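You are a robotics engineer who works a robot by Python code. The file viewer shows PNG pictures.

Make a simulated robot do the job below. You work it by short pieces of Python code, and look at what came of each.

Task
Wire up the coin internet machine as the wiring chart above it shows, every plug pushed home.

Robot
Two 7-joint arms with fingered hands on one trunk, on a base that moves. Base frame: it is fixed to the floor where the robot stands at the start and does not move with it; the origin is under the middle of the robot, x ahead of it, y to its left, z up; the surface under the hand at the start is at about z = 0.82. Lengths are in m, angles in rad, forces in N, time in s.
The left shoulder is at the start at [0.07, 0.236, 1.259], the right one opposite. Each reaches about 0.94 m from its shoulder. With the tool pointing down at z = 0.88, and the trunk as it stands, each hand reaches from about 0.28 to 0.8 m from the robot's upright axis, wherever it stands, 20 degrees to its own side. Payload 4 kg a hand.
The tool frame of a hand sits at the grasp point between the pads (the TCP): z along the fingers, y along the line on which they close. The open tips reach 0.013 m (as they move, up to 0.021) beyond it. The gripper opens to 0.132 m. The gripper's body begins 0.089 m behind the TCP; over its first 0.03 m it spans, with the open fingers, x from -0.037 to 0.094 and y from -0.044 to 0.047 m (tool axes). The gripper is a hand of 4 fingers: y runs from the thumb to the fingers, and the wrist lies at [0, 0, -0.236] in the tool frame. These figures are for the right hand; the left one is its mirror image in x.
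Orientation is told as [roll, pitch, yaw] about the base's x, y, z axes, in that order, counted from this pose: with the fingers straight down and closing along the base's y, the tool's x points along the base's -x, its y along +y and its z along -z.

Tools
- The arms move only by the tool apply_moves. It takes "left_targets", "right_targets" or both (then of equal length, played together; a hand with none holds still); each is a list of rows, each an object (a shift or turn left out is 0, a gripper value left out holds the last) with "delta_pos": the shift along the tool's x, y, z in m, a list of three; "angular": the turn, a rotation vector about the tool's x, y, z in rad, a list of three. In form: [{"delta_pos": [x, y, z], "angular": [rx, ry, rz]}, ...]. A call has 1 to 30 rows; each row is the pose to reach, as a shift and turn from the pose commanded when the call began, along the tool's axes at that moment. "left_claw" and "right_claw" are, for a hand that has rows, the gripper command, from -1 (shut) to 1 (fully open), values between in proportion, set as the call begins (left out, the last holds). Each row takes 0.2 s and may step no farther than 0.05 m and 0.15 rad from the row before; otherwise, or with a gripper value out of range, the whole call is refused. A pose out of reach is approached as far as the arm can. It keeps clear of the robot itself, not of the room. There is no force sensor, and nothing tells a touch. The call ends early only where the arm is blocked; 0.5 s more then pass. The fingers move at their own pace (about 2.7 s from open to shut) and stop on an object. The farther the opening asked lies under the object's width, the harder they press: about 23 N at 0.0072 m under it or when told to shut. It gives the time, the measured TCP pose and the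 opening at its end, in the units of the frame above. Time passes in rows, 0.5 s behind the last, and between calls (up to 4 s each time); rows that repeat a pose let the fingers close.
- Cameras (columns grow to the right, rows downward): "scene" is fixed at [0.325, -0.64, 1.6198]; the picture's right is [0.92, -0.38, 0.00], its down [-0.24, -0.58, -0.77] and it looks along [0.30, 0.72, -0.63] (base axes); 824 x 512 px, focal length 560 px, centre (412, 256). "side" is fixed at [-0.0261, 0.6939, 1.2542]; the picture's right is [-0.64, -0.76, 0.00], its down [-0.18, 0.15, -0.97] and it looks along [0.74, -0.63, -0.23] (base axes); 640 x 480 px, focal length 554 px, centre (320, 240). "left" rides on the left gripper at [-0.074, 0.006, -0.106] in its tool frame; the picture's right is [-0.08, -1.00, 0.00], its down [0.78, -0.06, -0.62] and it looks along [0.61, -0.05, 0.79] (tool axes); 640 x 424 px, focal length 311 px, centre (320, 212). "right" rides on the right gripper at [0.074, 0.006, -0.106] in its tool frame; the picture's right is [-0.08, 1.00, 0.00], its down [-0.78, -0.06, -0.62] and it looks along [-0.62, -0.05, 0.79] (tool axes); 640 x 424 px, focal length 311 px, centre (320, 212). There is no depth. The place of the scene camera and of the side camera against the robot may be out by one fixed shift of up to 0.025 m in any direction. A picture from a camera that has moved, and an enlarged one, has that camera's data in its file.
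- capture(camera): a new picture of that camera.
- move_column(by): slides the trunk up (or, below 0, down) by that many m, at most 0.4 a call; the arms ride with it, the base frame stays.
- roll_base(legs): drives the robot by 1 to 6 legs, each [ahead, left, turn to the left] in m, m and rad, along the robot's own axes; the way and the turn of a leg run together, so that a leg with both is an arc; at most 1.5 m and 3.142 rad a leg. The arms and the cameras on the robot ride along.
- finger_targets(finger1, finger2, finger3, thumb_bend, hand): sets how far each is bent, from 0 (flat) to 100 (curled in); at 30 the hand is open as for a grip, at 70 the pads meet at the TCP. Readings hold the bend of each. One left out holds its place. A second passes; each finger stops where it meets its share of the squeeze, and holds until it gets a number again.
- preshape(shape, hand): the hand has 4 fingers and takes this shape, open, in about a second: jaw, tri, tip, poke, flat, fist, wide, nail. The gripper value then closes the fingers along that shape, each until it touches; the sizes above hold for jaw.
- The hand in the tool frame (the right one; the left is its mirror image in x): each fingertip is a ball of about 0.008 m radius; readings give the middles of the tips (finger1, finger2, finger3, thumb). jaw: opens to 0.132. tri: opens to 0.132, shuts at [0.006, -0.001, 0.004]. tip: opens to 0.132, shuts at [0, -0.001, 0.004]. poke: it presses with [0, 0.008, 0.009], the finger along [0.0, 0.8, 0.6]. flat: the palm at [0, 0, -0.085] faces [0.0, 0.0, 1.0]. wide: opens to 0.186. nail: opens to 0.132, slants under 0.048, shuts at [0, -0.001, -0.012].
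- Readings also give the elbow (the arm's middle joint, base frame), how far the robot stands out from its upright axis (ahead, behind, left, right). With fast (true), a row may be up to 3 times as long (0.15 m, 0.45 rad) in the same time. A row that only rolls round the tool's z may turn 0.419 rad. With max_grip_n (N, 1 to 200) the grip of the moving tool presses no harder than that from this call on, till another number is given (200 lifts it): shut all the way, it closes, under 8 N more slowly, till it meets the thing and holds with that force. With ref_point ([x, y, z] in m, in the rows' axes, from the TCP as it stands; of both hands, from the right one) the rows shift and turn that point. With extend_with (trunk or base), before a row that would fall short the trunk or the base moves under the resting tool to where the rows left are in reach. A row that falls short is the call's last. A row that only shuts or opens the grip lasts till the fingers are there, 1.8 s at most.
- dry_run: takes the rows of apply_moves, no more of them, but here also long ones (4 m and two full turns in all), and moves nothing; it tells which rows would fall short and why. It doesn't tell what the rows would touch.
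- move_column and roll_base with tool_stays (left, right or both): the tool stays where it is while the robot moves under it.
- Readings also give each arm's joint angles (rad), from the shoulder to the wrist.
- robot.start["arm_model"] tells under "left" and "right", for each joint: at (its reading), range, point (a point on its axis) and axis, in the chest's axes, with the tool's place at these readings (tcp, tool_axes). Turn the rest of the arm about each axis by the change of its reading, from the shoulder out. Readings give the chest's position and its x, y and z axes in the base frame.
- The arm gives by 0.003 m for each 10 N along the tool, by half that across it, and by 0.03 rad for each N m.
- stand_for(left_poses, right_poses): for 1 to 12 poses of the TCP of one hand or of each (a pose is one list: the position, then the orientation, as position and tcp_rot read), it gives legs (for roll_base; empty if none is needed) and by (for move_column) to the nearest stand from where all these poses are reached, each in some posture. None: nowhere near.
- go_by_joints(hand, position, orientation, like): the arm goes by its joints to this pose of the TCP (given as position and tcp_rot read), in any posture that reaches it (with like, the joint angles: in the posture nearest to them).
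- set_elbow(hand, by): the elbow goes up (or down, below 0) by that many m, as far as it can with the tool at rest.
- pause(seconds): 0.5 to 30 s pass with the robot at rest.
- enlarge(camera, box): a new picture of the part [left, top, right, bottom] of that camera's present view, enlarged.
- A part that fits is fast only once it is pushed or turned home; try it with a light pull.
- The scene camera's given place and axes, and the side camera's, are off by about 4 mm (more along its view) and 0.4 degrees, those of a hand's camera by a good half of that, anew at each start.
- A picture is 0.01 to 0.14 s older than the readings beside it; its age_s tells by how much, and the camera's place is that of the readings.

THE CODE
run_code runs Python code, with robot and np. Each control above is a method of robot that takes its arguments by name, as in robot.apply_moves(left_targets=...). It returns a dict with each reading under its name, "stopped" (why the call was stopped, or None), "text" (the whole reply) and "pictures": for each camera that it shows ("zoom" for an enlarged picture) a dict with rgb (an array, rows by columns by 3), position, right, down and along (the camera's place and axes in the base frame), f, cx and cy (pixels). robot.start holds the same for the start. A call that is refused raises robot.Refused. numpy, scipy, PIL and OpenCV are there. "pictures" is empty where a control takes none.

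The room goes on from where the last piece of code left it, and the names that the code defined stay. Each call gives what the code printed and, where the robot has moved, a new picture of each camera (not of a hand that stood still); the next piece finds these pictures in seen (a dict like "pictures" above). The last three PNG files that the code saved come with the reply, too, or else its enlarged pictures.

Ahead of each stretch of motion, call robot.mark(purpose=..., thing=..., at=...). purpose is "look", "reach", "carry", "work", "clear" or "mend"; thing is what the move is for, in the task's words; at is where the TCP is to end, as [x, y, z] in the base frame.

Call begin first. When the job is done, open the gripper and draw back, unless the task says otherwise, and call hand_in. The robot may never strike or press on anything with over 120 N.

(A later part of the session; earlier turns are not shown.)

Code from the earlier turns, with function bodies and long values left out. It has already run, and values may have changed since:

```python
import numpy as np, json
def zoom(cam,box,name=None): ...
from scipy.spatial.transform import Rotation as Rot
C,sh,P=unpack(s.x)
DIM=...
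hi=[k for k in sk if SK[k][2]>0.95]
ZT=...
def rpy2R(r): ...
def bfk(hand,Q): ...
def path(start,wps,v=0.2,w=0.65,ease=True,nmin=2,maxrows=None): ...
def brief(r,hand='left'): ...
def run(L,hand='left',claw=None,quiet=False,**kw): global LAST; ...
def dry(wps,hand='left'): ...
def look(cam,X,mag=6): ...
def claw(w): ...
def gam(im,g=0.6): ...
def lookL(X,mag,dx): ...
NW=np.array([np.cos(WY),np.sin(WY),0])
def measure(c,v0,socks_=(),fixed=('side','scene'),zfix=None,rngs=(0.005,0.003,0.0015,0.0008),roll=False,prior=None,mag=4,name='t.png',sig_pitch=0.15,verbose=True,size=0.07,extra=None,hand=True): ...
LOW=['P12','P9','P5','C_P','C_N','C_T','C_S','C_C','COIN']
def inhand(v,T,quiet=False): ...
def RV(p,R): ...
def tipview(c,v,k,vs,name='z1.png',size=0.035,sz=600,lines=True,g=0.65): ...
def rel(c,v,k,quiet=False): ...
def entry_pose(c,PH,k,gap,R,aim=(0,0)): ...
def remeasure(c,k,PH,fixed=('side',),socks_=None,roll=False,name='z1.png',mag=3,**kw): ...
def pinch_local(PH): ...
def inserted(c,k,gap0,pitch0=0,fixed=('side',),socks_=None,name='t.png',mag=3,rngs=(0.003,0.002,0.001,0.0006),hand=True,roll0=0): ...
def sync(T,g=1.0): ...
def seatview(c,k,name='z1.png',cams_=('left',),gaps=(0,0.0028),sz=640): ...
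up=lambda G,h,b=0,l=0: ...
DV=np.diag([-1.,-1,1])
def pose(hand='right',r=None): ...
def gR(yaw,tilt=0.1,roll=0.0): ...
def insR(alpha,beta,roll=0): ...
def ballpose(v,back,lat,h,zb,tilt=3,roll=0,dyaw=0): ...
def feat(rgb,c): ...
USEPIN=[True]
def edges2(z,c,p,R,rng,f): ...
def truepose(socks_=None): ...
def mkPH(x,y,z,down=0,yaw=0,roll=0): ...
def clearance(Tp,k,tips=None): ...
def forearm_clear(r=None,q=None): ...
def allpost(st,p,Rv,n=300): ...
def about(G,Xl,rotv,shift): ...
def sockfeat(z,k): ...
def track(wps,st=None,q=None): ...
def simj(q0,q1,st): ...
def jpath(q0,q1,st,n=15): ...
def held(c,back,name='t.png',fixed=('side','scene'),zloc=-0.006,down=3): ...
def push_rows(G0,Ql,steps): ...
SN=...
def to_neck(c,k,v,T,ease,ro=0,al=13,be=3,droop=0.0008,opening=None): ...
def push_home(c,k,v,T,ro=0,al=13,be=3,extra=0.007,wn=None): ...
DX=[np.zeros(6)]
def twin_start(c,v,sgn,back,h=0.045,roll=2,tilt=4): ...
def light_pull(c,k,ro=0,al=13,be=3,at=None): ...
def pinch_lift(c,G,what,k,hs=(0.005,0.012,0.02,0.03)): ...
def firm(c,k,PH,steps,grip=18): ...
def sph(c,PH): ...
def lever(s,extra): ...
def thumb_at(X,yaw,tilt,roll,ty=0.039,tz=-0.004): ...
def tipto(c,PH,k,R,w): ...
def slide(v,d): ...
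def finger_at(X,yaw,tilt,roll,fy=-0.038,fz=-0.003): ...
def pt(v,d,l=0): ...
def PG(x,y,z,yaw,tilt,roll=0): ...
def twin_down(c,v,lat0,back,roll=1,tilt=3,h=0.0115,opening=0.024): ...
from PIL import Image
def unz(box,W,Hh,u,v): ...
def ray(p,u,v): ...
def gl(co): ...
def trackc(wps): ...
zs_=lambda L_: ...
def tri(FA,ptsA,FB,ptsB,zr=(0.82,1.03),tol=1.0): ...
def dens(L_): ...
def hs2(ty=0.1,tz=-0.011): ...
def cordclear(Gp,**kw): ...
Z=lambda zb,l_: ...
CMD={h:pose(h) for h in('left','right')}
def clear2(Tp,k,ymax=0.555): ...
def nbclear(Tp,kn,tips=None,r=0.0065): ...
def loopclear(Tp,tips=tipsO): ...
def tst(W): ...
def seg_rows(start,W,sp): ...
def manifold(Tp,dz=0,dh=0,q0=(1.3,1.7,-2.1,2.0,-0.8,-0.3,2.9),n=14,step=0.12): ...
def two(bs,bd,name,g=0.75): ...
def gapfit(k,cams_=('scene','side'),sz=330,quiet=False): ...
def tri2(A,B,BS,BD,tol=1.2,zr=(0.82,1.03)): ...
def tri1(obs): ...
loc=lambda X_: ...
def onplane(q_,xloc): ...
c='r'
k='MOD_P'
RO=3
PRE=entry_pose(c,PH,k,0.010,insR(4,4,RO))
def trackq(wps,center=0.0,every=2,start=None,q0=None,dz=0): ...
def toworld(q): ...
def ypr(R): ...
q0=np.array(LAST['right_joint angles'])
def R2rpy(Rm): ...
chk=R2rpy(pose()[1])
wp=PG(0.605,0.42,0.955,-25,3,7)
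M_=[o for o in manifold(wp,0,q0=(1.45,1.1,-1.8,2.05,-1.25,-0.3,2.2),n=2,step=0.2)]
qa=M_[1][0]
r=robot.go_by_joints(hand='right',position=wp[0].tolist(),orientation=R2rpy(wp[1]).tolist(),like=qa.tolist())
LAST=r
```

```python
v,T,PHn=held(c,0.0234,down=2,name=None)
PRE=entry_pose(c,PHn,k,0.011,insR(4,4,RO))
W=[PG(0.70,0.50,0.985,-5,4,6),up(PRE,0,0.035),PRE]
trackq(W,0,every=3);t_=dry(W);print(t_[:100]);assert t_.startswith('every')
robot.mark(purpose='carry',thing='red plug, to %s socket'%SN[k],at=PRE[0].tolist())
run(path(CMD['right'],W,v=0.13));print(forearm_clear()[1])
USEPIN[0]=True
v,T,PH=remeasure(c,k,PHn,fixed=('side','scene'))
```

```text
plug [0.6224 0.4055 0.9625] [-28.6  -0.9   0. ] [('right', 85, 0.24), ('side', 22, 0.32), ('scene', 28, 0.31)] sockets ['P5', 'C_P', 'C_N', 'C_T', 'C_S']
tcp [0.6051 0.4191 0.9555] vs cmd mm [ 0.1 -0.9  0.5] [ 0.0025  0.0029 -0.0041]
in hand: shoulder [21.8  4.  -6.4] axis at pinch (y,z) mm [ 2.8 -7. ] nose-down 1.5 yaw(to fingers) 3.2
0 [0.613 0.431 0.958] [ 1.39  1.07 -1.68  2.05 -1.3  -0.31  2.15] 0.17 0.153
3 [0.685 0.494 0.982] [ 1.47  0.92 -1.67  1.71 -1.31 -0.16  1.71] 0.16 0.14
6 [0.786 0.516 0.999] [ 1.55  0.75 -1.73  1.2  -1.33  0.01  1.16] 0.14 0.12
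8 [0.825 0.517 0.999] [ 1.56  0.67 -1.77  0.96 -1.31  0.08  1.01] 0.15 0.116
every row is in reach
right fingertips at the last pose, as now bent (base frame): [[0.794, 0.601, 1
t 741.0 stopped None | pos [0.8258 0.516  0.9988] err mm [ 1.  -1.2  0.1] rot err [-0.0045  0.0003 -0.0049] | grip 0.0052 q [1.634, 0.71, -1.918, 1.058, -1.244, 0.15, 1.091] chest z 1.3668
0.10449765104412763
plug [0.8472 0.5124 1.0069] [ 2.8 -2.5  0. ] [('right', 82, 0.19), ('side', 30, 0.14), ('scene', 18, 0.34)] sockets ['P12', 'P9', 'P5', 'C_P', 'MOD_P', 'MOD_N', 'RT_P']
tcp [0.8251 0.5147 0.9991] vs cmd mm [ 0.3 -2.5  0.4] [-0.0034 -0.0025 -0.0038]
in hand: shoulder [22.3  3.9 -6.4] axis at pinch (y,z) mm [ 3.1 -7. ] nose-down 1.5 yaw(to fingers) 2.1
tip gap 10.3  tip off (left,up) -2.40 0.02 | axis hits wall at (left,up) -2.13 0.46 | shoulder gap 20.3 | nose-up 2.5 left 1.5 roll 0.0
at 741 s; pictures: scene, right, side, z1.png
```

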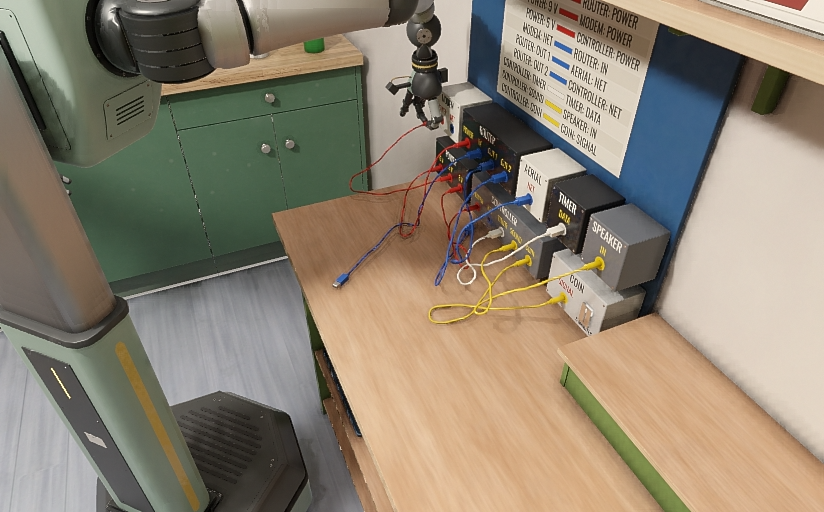

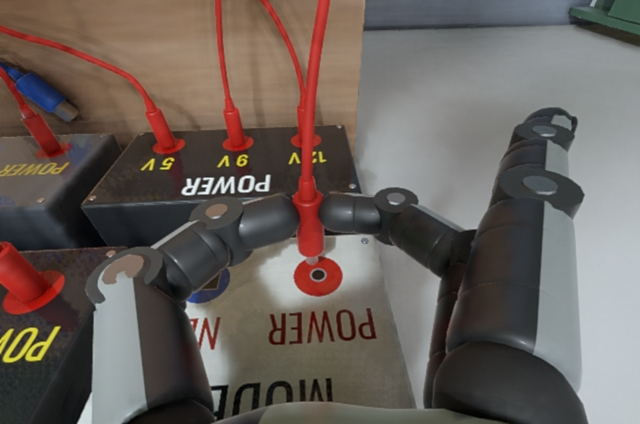

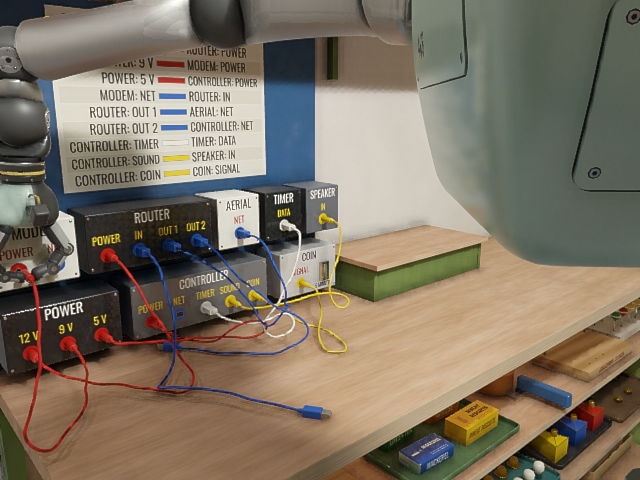

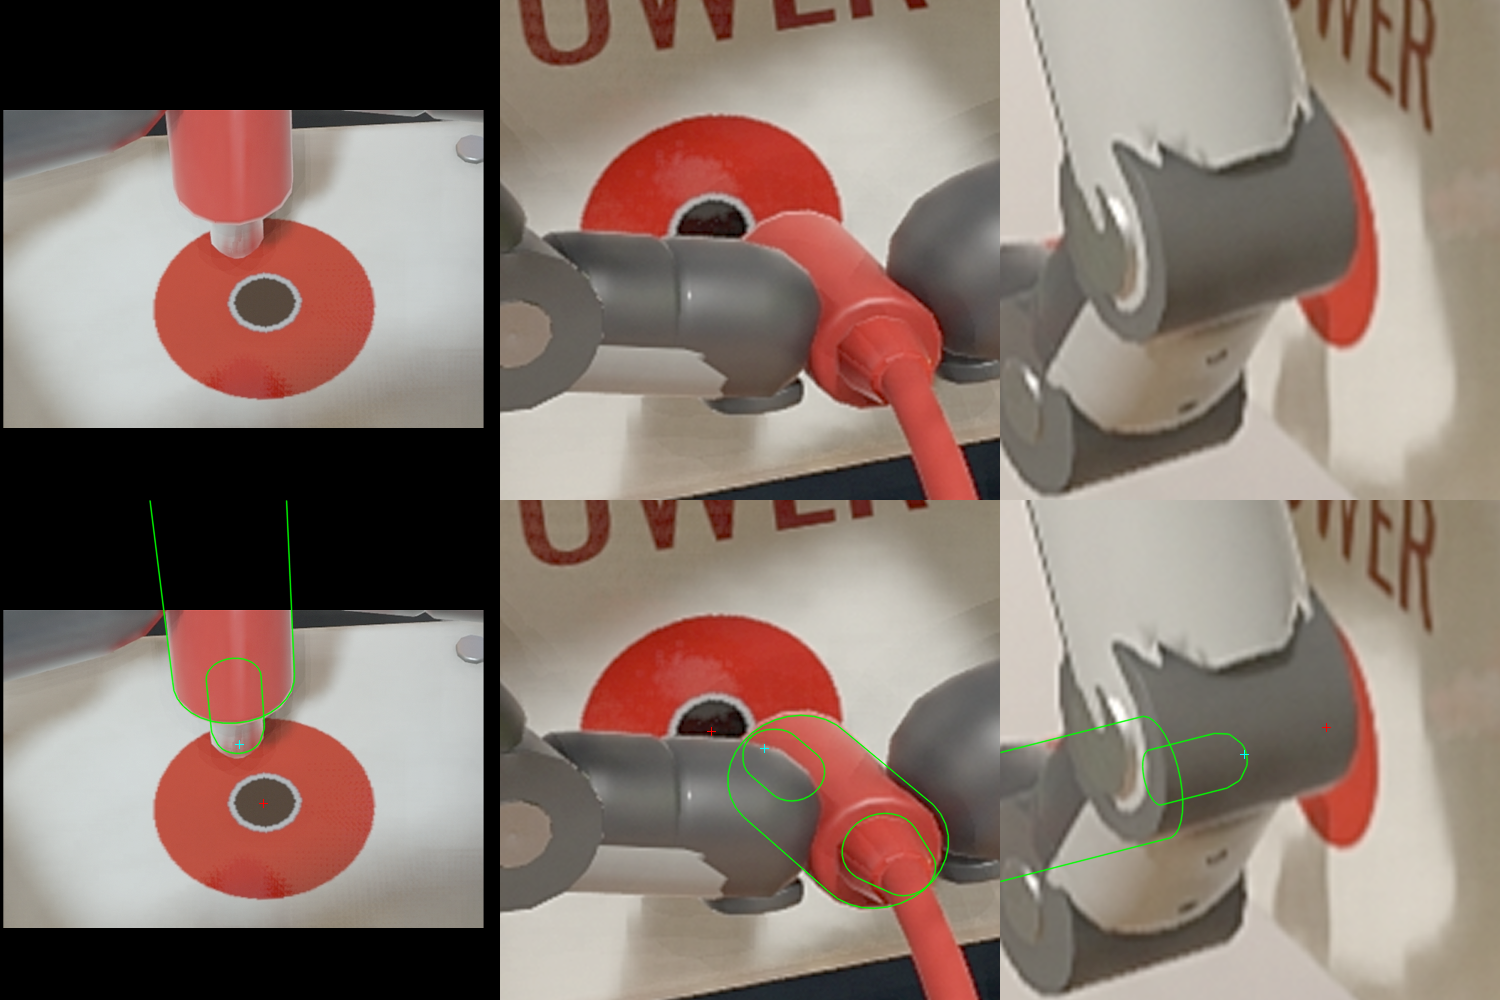

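```python
ims=[seatview('r',k_,None,cams_=('right',),sz=400) for k_ in ('P9','P5','C_P','RT_P')]
Image.fromarray(np.vstack([np.hstack(ims[:2]),np.hstack(ims[2:])])).save('a.png')
z=zoom('right',[0,20,180,170]);Image.fromarray(gam(z['rgb'],0.6)).save('b.png')
R_=insR(3.5,3,RO);sync(T,0.7)
L=[tipto(c,PH,k,R_,[-g,l_,0.0003]) for g,l_ in ((0.008,-0.0008),(0.005,0),(0.0028,0),(0.0016,0))]
run(L)
T=truepose();v0=RV(T[0]+T[1]@PH[0],T[1]@PH[1]);v0[5]=0;rel(c,v0,k);print('vs cmd',np.round((T[0]-CMD['right'][0])*1e3,1))
vs=[lookL(P[k]-NW*0.008,5,DX[0]),look('side',P[k]-NW*0.008,6)]
tipview(c,v0,k,vs,'z1.png',size=0.04,sz=600)
```

```text
right P9 (array([0., 0., 0.]), 49, 0.06)
right P5 (array([-0. , -0.1, -0. ]), 50, 0.07)
right C_P (array([ 0.,  0., -0.]), 50, 0.07)
right RT_P (array([ 0.,  0., -0.]), 59, 0.07)
t 742.2 stopped None | pos [0.8328 0.5183 0.9993] err mm [-0.9  0.5 -0.4] rot err [-0.0014 -0.0011  0.0053] | grip 0.0051 q [1.628, 0.679, -1.925, 0.983, -1.246, 0.183, 1.061] chest z 1.3668
tip gap 1.8  tip off (left,up) 0.42 -0.31 | axis hits wall at (left,up) 0.45 -0.25 | shoulder gap 11.8 | nose-up 2.0 left 1.0 roll 0.0
vs cmd [-0.2  0.3 -0.7]
at 743 s; pictures: scene, right, side, a.png, b.png, z1.png
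```

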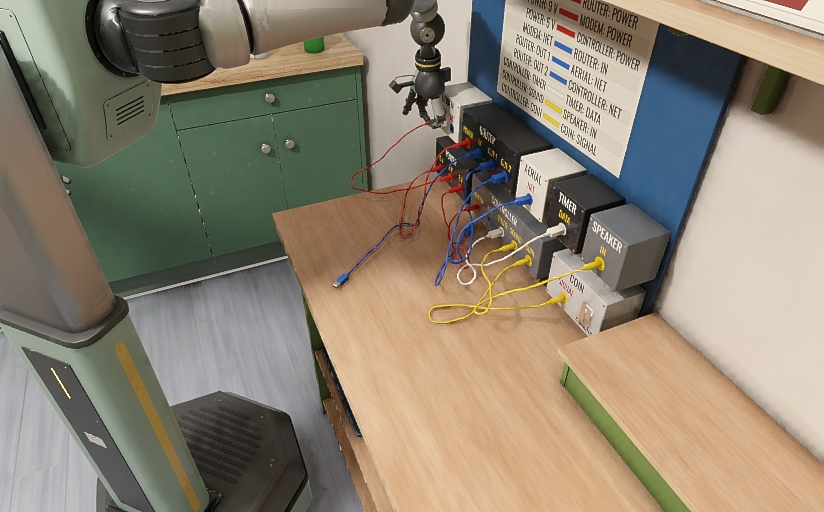

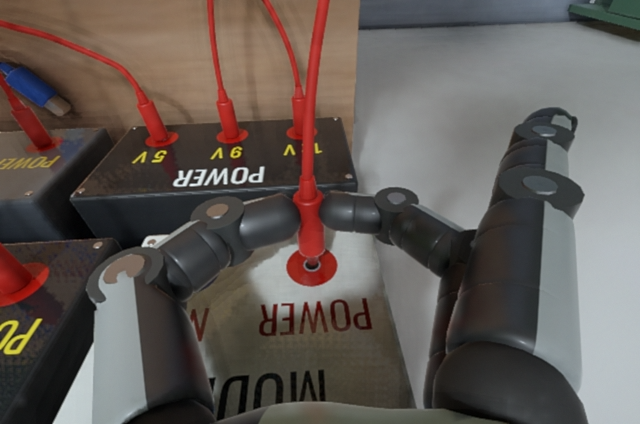

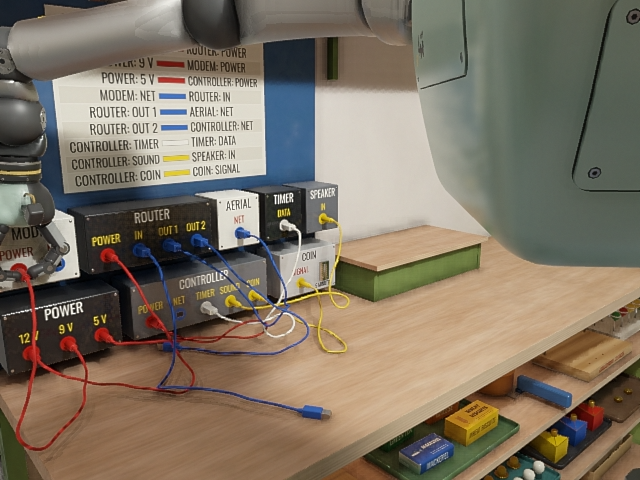

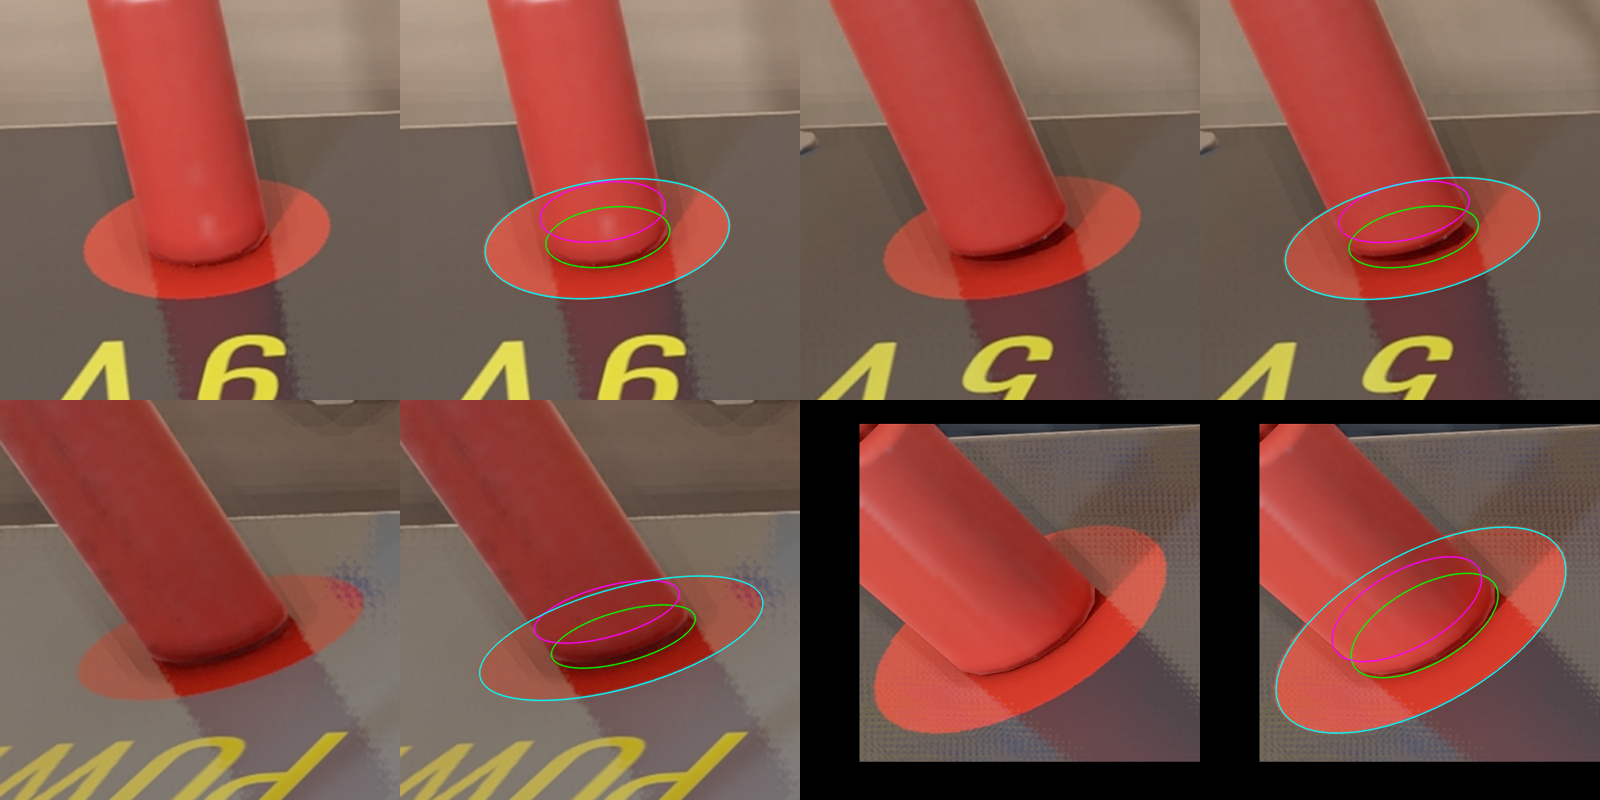

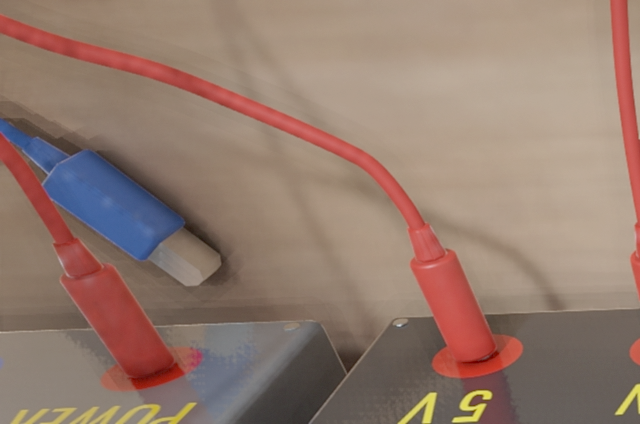

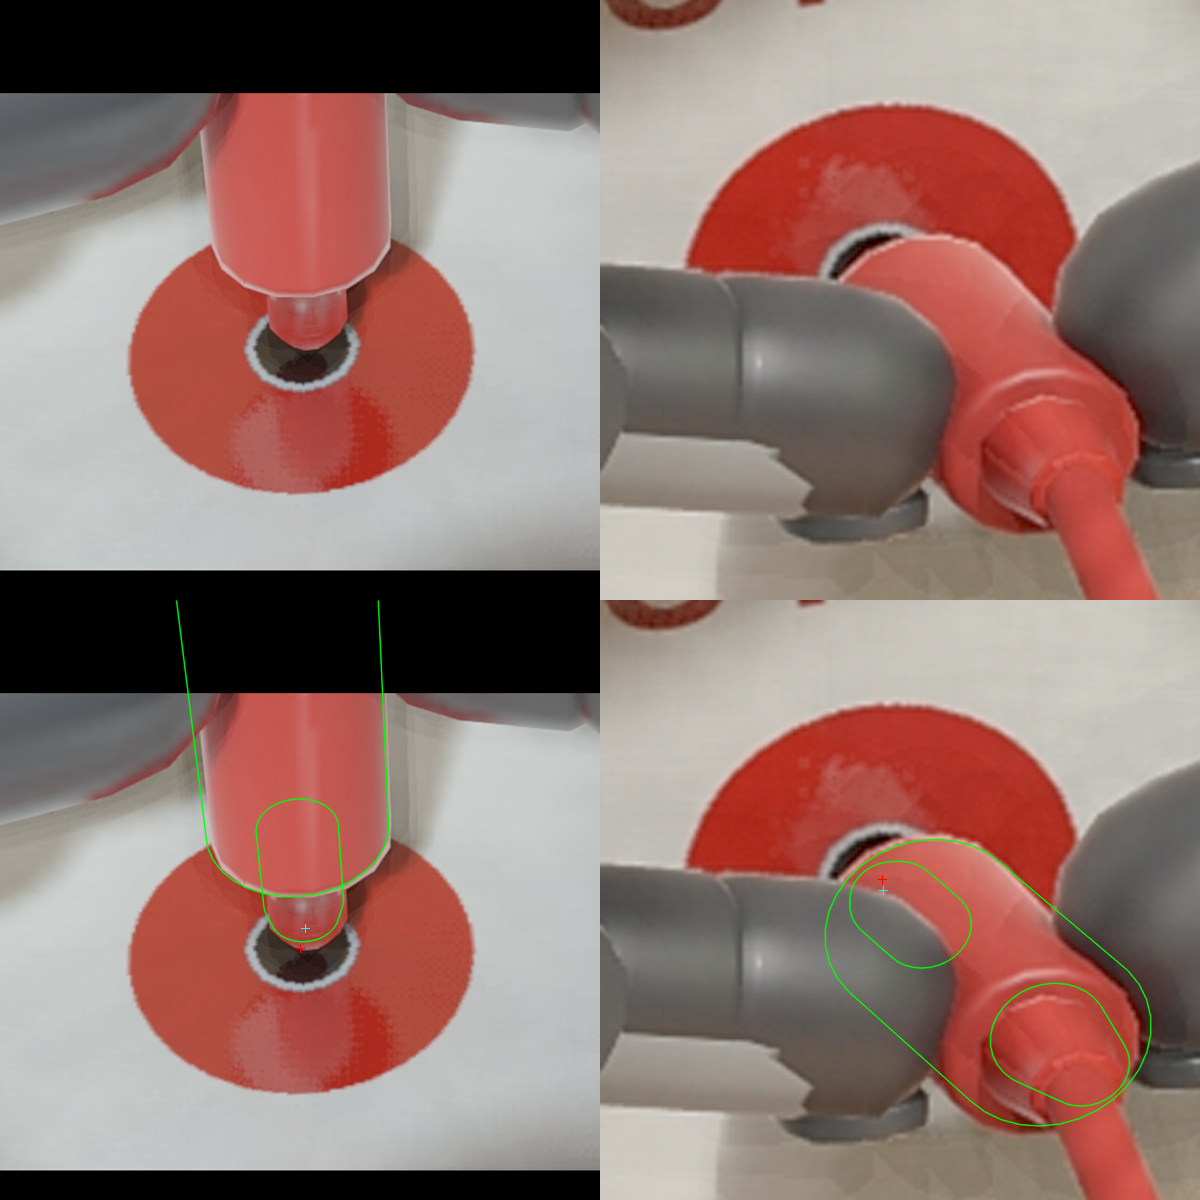

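```python
L=[tipto(c,PH,k,R_,[g,-0.0005,0.0006]) for g in (-0.0003,0.0014,0.0028)]
robot.mark(purpose='work',thing='feed the red plug into %s socket'%SN[k],at=L[-1][0].tolist())
run(L)
USEPIN[0]=False
v,T,vs=inserted(c,k,0.0076,pitch0=2,fixed=('side',));PH2=inhand(v,T);print(LAST['right_fingertips'],LAST['right_bend'])
tipview(c,v,k,[lookL(P[k]-NW*0.008,5,DX[0]),look('side',P[k]-NW*0.008,6)],'z1.png',size=0.04,sz=450)
```

```text
t 743.7 stopped None | pos [0.838  0.5182 1.0002] err mm [-0.2  0.8  0.2] rot err [-0.0014 -0.0011  0.0053] | grip 0.0041 q [1.627, 0.67, -1.93, 0.955, -1.246, 0.195, 1.044] chest z 1.3668
plug [0.8596 0.5149 1.0062] [ 2.7 -7.6 -0. ] [('right', 74, 0.2), ('side', 25, 0.1)] sockets ['P12', 'P9', 'P5', 'C_P']
tcp [0.8378 0.5171 0.9999] vs cmd mm [-0.4 -0.3 -0.1] [-0.0004 -0.0019  0.0043]
tip gap -2.1  tip off (left,up) -0.15 0.21 | axis hits wall at (left,up) -0.21 -0.06 | shoulder gap 7.9 | nose-up 7.6 left 1.4 roll -0.0
in hand: shoulder [22.   3.5 -5.1] axis at pinch (y,z) mm [ 3.  -3.5] nose-down -4.1 yaw(to fingers) 1.4
[[0.0231, 0.0856, -0.0002], [-0.0006, 0.008, -0.0102], [-0.0239, 0.087, 0.0003], [0.0002, -0.0151, -0.0125]] [16.0, 74.0, 16.0, 89.0]
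at 744 s; pictures: scene, right, side, t.png, z1.png
```

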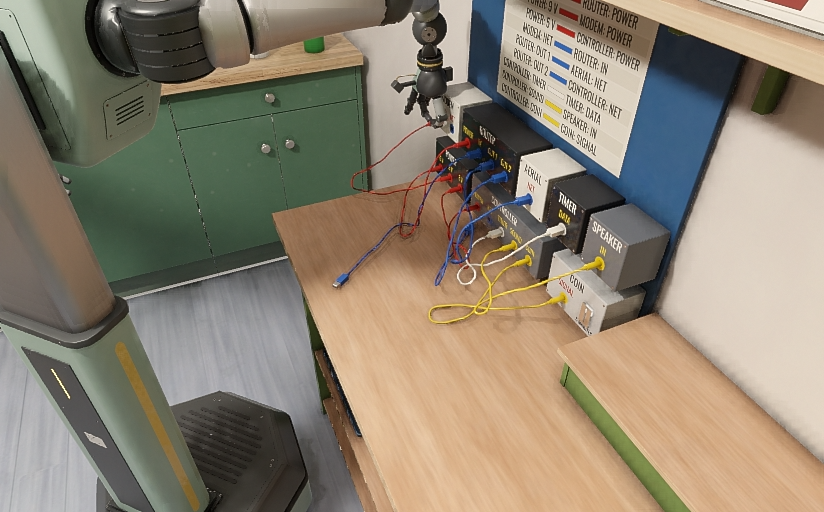

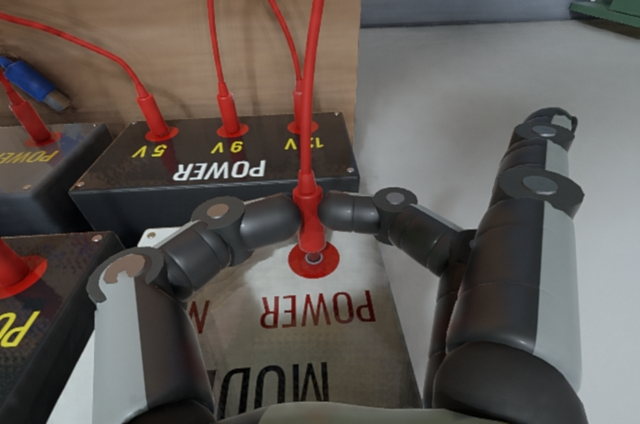

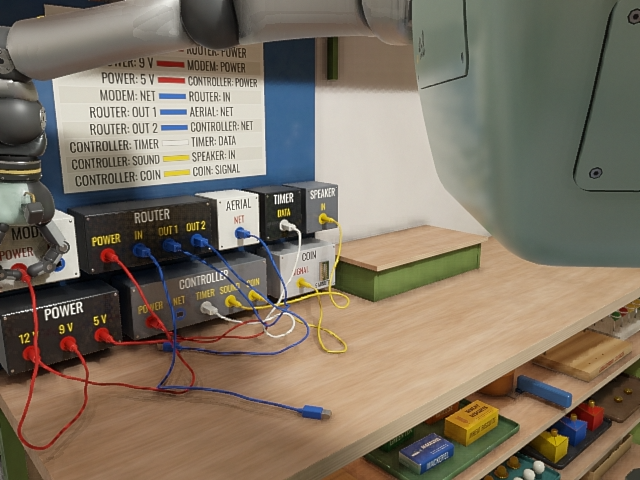

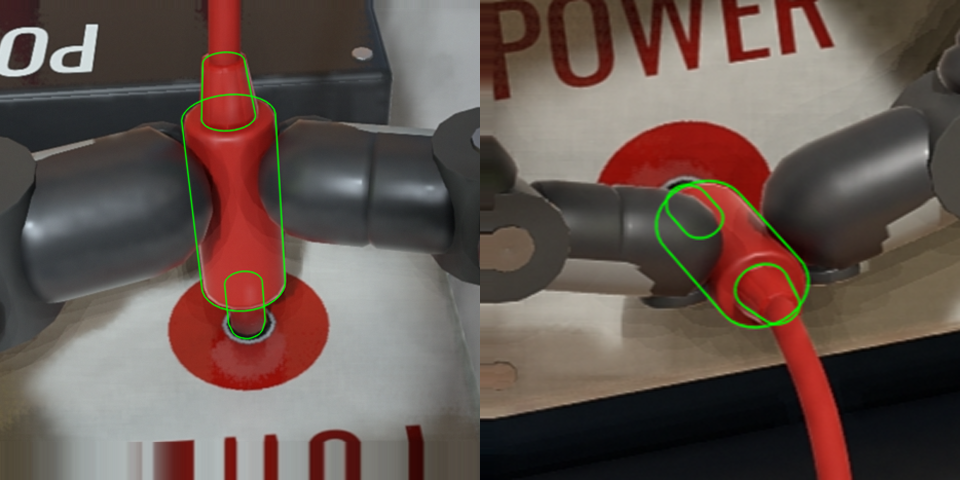

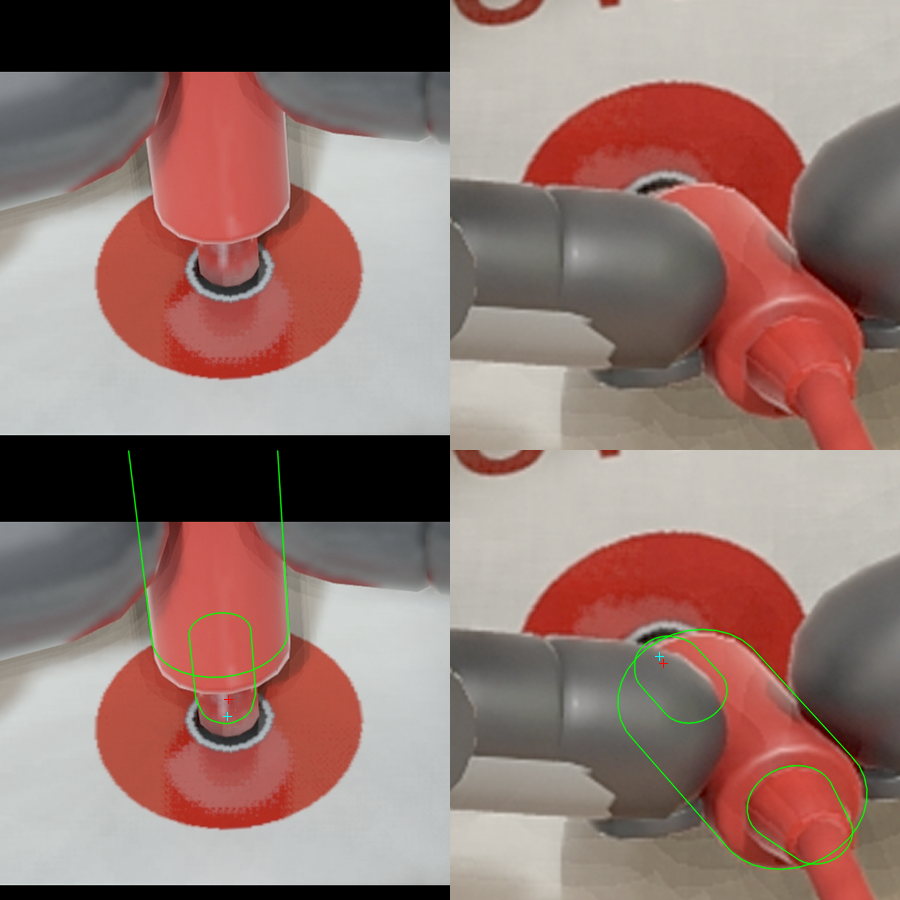

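```python
Gc=CMD['right']
HS=PG(0.585,0.405,0.85,-18,5,3)
W=[up(Gc,0.001,0.03),PG(0.71,0.50,0.975,-5,4,6),PG(0.615,0.43,0.91,-16,5,5),HS]
trackq(W,0,every=3);t_=dry(W);print(t_[:100]);assert t_.startswith('every')
robot.mark(purpose='mend',thing='red plug that sank in the pinch: grip it anew on the bench',at=HS[0].tolist())
run([up(Gc,0.0005,0.002),up(Gc,0.001,0.005),up(Gc,0.001,0.012)]+path(up(Gc,0.001,0.012),W,v=0.14))
USEPIN[0]=True
v,T,PHn=held(c,0.0225,down=-3,zloc=-0.004);print(LAST['right_fingertips'])
```

```text
0 [0.825 0.517 1.001] [ 1.62  0.66 -1.92  0.98 -1.25  0.18  1.08] 0.21 0.108
3 [0.726 0.504 0.981] [ 1.57  0.86 -1.81  1.53 -1.23 -0.05  1.53] 0.23 0.125
6 [0.64  0.453 0.935] [ 1.47  0.98 -1.83  1.89 -1.2  -0.27  1.9 ] 0.27 0.144
9 [0.589 0.409 0.862] [ 1.31  0.98 -1.91  1.96 -1.08 -0.44  2.02] 0.38 0.176
10 [0.585 0.405 0.85 ] [ 1.29  0.97 -1.92  1.94 -1.06 -0.45  2.02] 0.4 0.182
every row is in reach
right fingertips at the last pose, as now bent (base frame): [[0.589, 0.495, 0
t 747.7 stopped None | pos [0.5844 0.4054 0.8502] err mm [-0.6  0.4  0.2] rot err [0.0027 0.0035 0.0049] | grip 0.004 q [1.332, 0.995, -1.965, 1.979, -1.045, -0.447, 2.03] chest z 1.3611
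plug [0.6045 0.3952 0.8555] [-18.8  -4.1   0. ] [('right', 90, 0.24), ('side', 41, 0.16), ('scene', 23, 0.14)] sockets []
tcp [0.584  0.4054 0.8517] vs cmd mm [-1.   0.4  1.7] [0.0017 0.0029 0.0046]
in hand: shoulder [23.   3.2 -2. ] axis at pinch (y,z) mm [ 2.9 -2.3] nose-down 0.7 yaw(to fingers) 0.8
[[0.0231, 0.0856, -0.0002], [-0.0006, 0.008, -0.0102], [-0.0239, 0.087, 0.0003], [0.0002, -0.0151, -0.0125]]
at 748 s; pictures: scene, right, side, t.png
```

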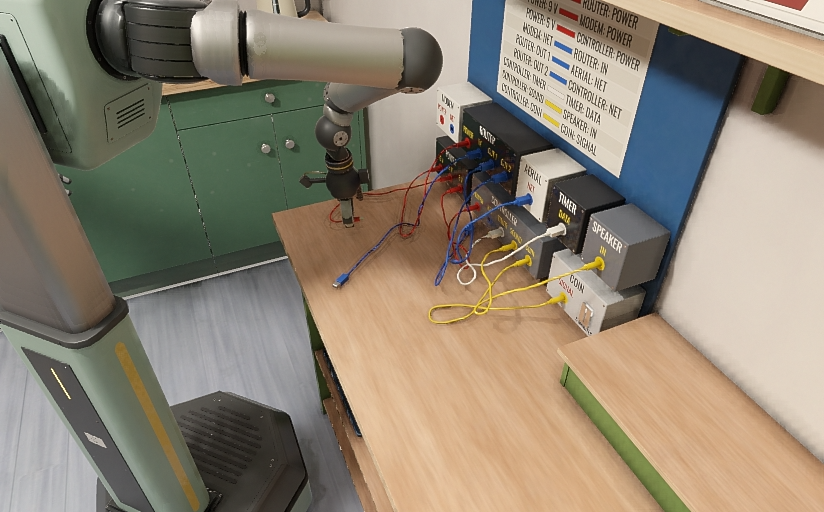

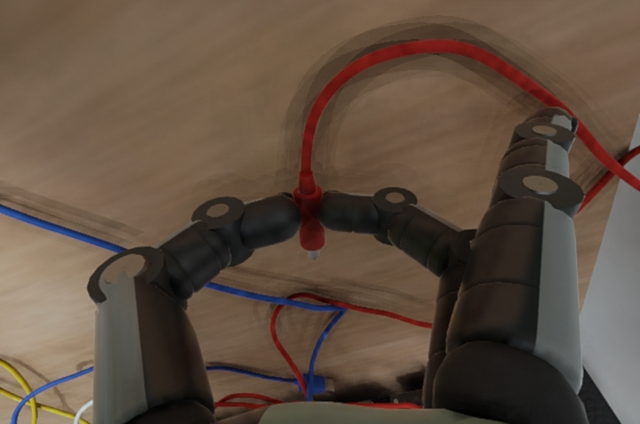

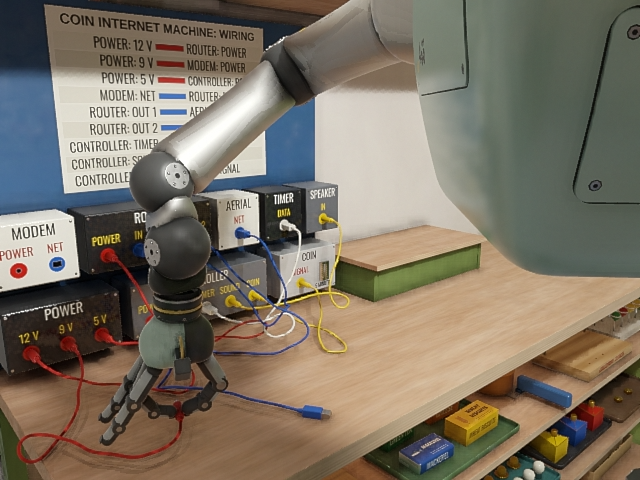

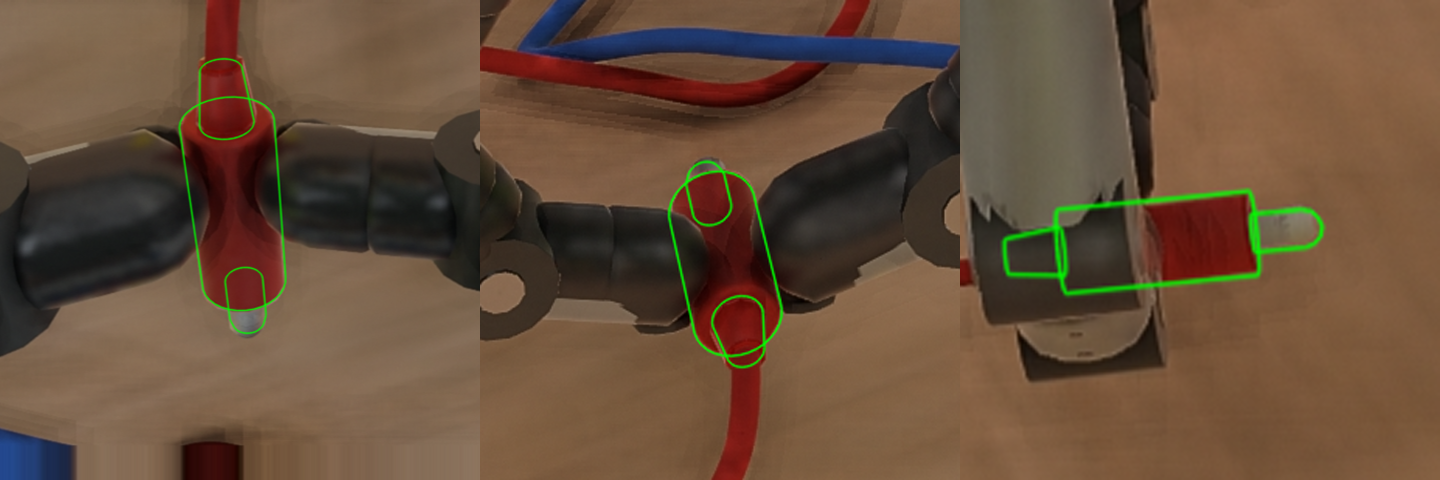

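```python
sync(T,0.7)
vt=v.copy();vt[:3]=pt(v,0.012);vt[2]=ZT+0.0061;vt[4]=0
S1=ballpose(vt,0.0232,0.002,0.0152,-0.012,tilt=4,roll=2.5,dyaw=1.5)
print(S1[0],(S1[0]+S1[1]@pinch_local(PHn))[2]-ZT)
robot.mark(purpose='mend',thing='red plug that sank in the pinch: grip it anew on the bench',at=S1[0].tolist())
run(path(CMD['right'],[S1],v=0.045,nmin=4),quiet=True)
G=ballpose(vt,0.0232,0.0,0.0086,-0.012,tilt=4,roll=2,dyaw=1.5)
run([S1,S1]+path(S1,[G],v=0.02,nmin=3,ease=False),claw=claw(0.022),max_grip_n=200)
v,T,vs=measure(c,vt,LOW+hi,zfix=ZT+DIM[c][2]/2,mag=3)
inhand(v,T);print(LAST['right_fingertips'])
```

```text
[0.5958 0.4019 0.8234] 0.005437595729758771
t 751.4 stopped None | pos [0.5948 0.4005 0.8169] err mm [-0.3  0.6  0.2] rot err [-0.0029 -0.0025 -0.0027] | grip 0.0232 q [1.269, 0.97, -1.974, 1.868, -0.974, -0.422, 1.934] chest z 1.3619
plug [0.6076 0.3856 0.8213] [-43.7  17.1   0. ] [('right', 60, 0.26), ('side', 49, 0.1), ('scene', 13, 0.16)] sockets []
tcp [0.5933 0.4015 0.8165] vs cmd mm [-1.8  1.5 -0.3] [-0.0038 -0.0031 -0.001 ]
in hand: shoulder [18.6 10.7 -3.8] axis at pinch (y,z) mm [  1.  -11.4] nose-down 22.4 yaw(to fingers) 27.5
[[0.0232, 0.1023, -0.012], [0.0, 0.0188, -0.0113], [-0.023, 0.102, -0.0113], [0.0003, -0.0193, -0.0122]]
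at 751 s; pictures: scene, right, side, t.png
```

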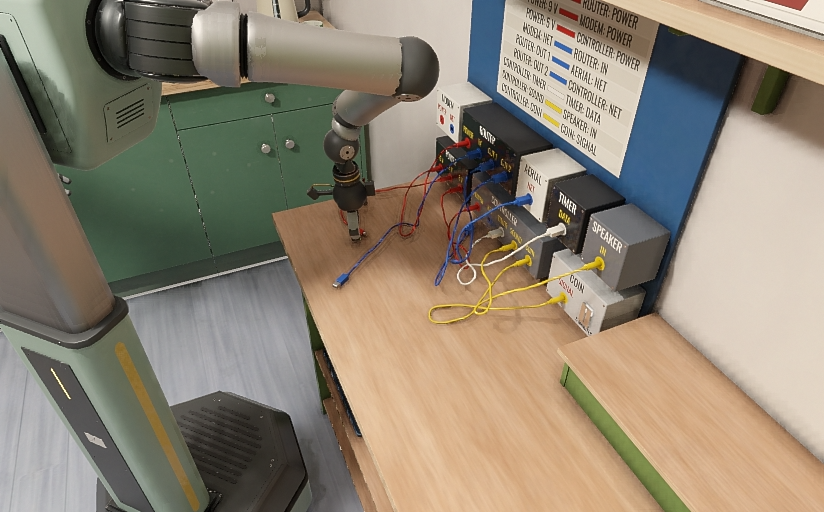

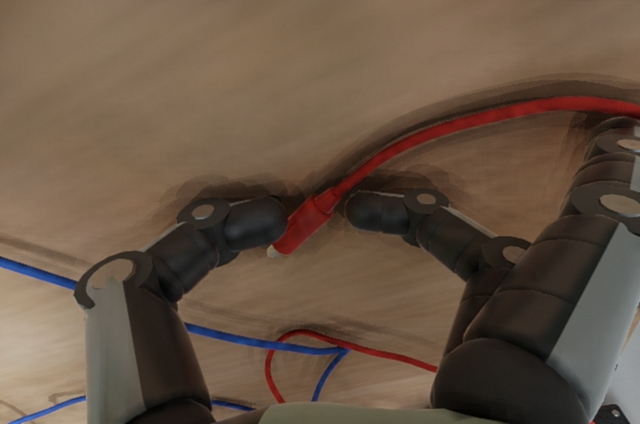

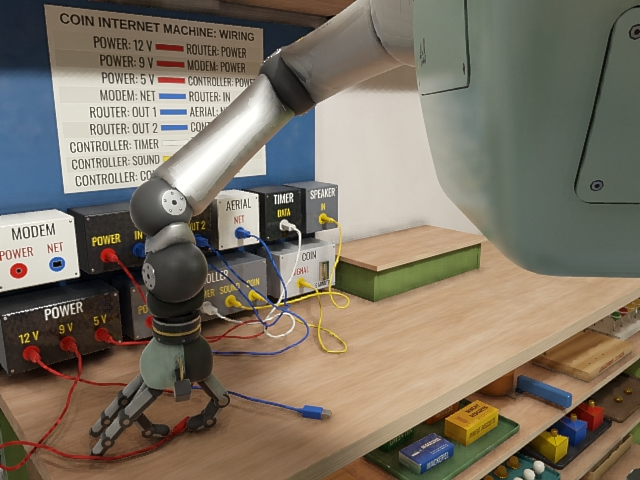

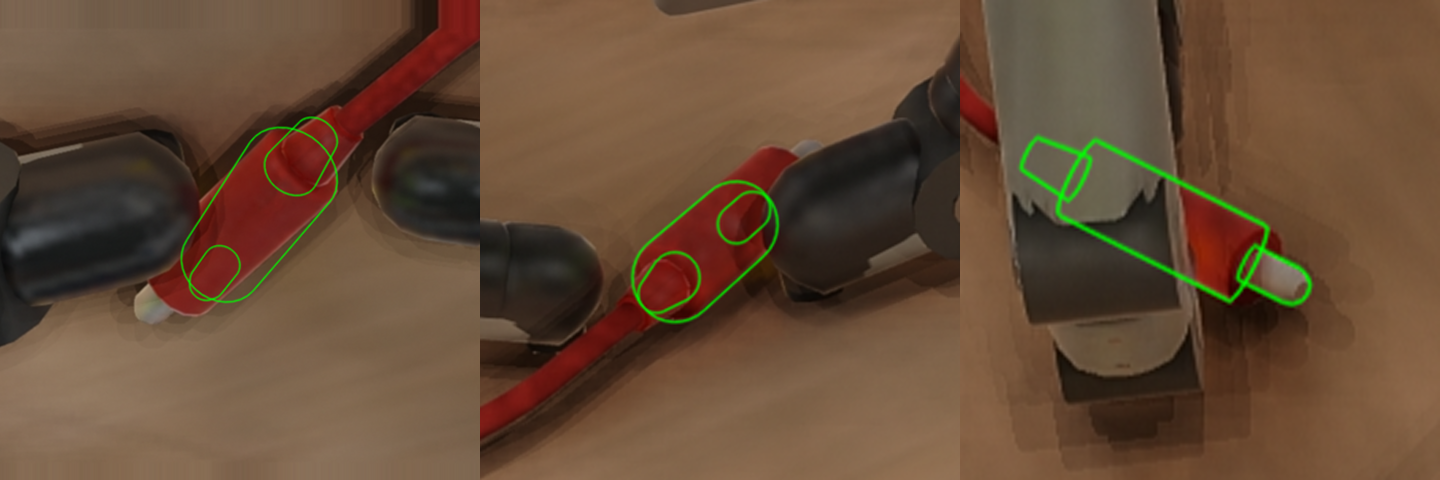

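```python
v0=np.r_[0.607,0.383,ZT+0.0061,np.radians(-54),0,0]
v,T,vs=measure(c,v0,LOW+hi,zfix=ZT+DIM[c][2]/2,mag=3,sig_pitch=0.03,rngs=(0.005,0.004,0.003,0.0015,0.0008))
inhand(v,T)
BS=[300,160,440,260];BD=[0,330,240,480]
two(BS,BD,'a.png')
```

```text
plug [0.6066 0.3786 0.8254] [-61.1   1.1  -0. ] [('right', 108, 0.08), ('side', 66, 0.08), ('scene', 21, 0.08)] sockets []
tcp [0.5945 0.4    0.8178] vs cmd mm [-0.7  0.1  1.1] [-0.0042 -0.0035 -0.0015]
in hand: shoulder [18.5 16.6 -6.7] axis at pinch (y,z) mm [-1.1 -8. ] nose-down 4.0 yaw(to fingers) 43.8
at 751 s; pictures: t.png, a.png
```

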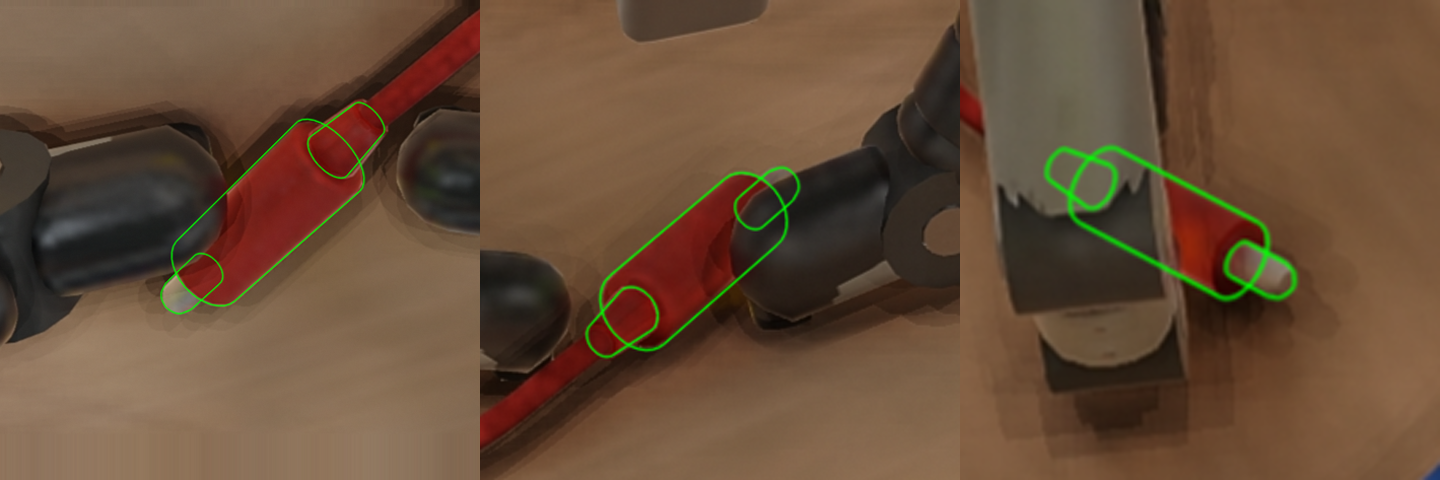

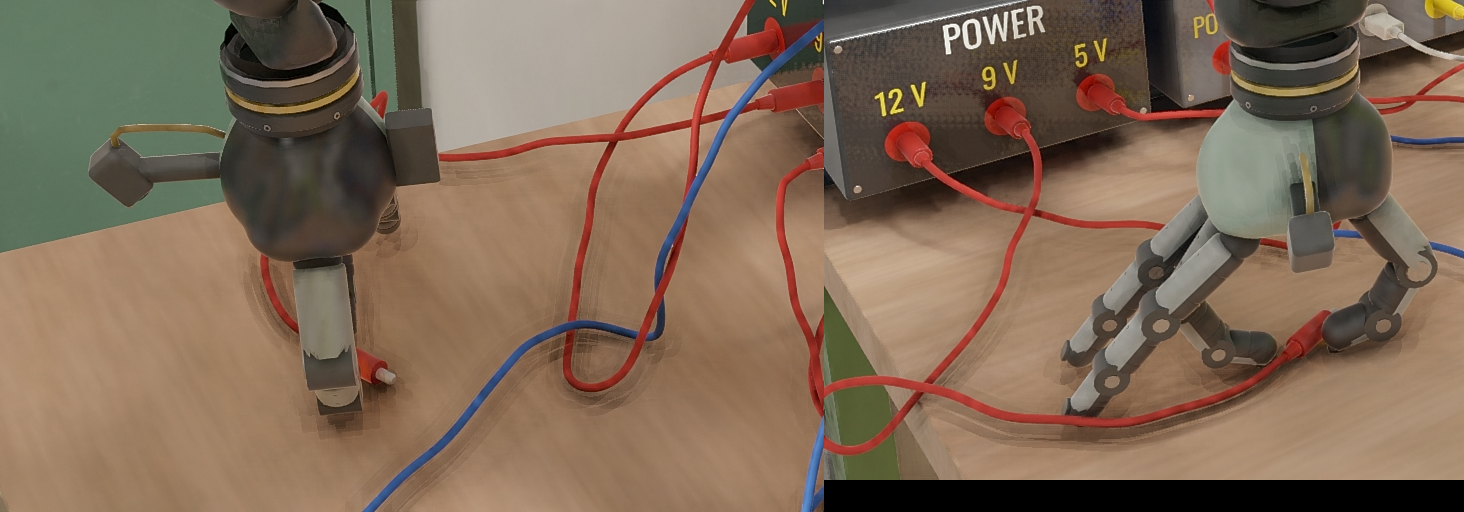

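```python
sync(T,0.6)
def cage(v,th_,fi_,h):
    """thumb and finger ball at (along, right of axis) in the plug's frame, mm"""
    th_=np.array(th_)*1e-3;fi_=np.array(fi_)*1e-3;m_=(th_+fi_)/2;d_=th_-fi_;sk=np.degrees(np.arctan2(d_[0],d_[1]))
    g=pt(v,m_[0],-m_[1]);g[2]=ZT+h;Rg=gR(v[3]+np.radians(sk),np.radians(4),np.radians(2))
    return g-Rg@np.array([0,0.0002,-0.012]),Rg
A1=cage(v,(-12.5,15.2),(-35.5,-14.6),0.0098);A2=cage(v,(-14.2,15.3),(-32.3,-16.2),0.0098);A3=cage(v,(-16.3,15.4),(-29,-16.4),0.0096);A4=cage(v,(-18.3,15.4),(-26.3,-16),0.0086)
print(CMD['right'][0],A1[0],A2[0],A3[0],A4[0]);print(dry([A1,A2,A3,A4])[:40])
robot.mark(purpose='mend',thing='red plug that sank in the pinch: grip it anew on the bench',at=A4[0].tolist())
run(path(CMD['right'],[A1,A2],v=0.03,w=0.45,ease=False),claw=claw(0.0198 if False else 0.022),quiet=True)
run(path(CMD['right'],[A3,A4],v=0.03,w=0.45,ease=False),claw=claw(0.0172))
v,T,vs=measure(c,v,LOW+hi,zfix=ZT+DIM[c][2]/2,mag=3,sig_pitch=0.03,rngs=(0.005,0.004,0.003,0.0015,0.0008))
inhand(v,T);print(LAST['right_fingertips'])
```

```text
[0.5947 0.4    0.8174] [0.5957 0.3997 0.8179] [0.5968 0.3992 0.8179] [0.5971 0.3986 0.8177] [0.5971 0.398  0.8167]
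every row is in reach
right fingertips a
t 753.6 stopped None | pos [0.5977 0.4003 0.8175] err mm [0.6 2.3 0.8] rot err [ 0.0102 -0.0083  0.0029] | grip 0.0106 q [1.215, 0.96, -1.895, 1.838, -1.033, -0.431, 2.435] chest z 1.3634
plug [0.6079 0.3734 0.8255] [-69.3   0.1  -0. ] [('right', 86, 0.14), ('side', 53, 0.05), ('scene', 37, 0.11)] sockets []
tcp [0.5978 0.4002 0.8185] vs cmd mm [0.7 2.1 1.8] [ 0.009  -0.0091  0.0024]
in hand: shoulder [26.8 10.7 -5.6] axis at pinch (y,z) mm [-0.5 -7. ] nose-down 3.0 yaw(to fingers) 22.6
[[0.0224, 0.0943, -0.0064], [-0.0005, 0.0101, -0.0119], [-0.0226, 0.0915, -0.0029], [-0.0001, -0.0149, -0.0145]]
at 754 s; pictures: scene, right, side, t.png
```

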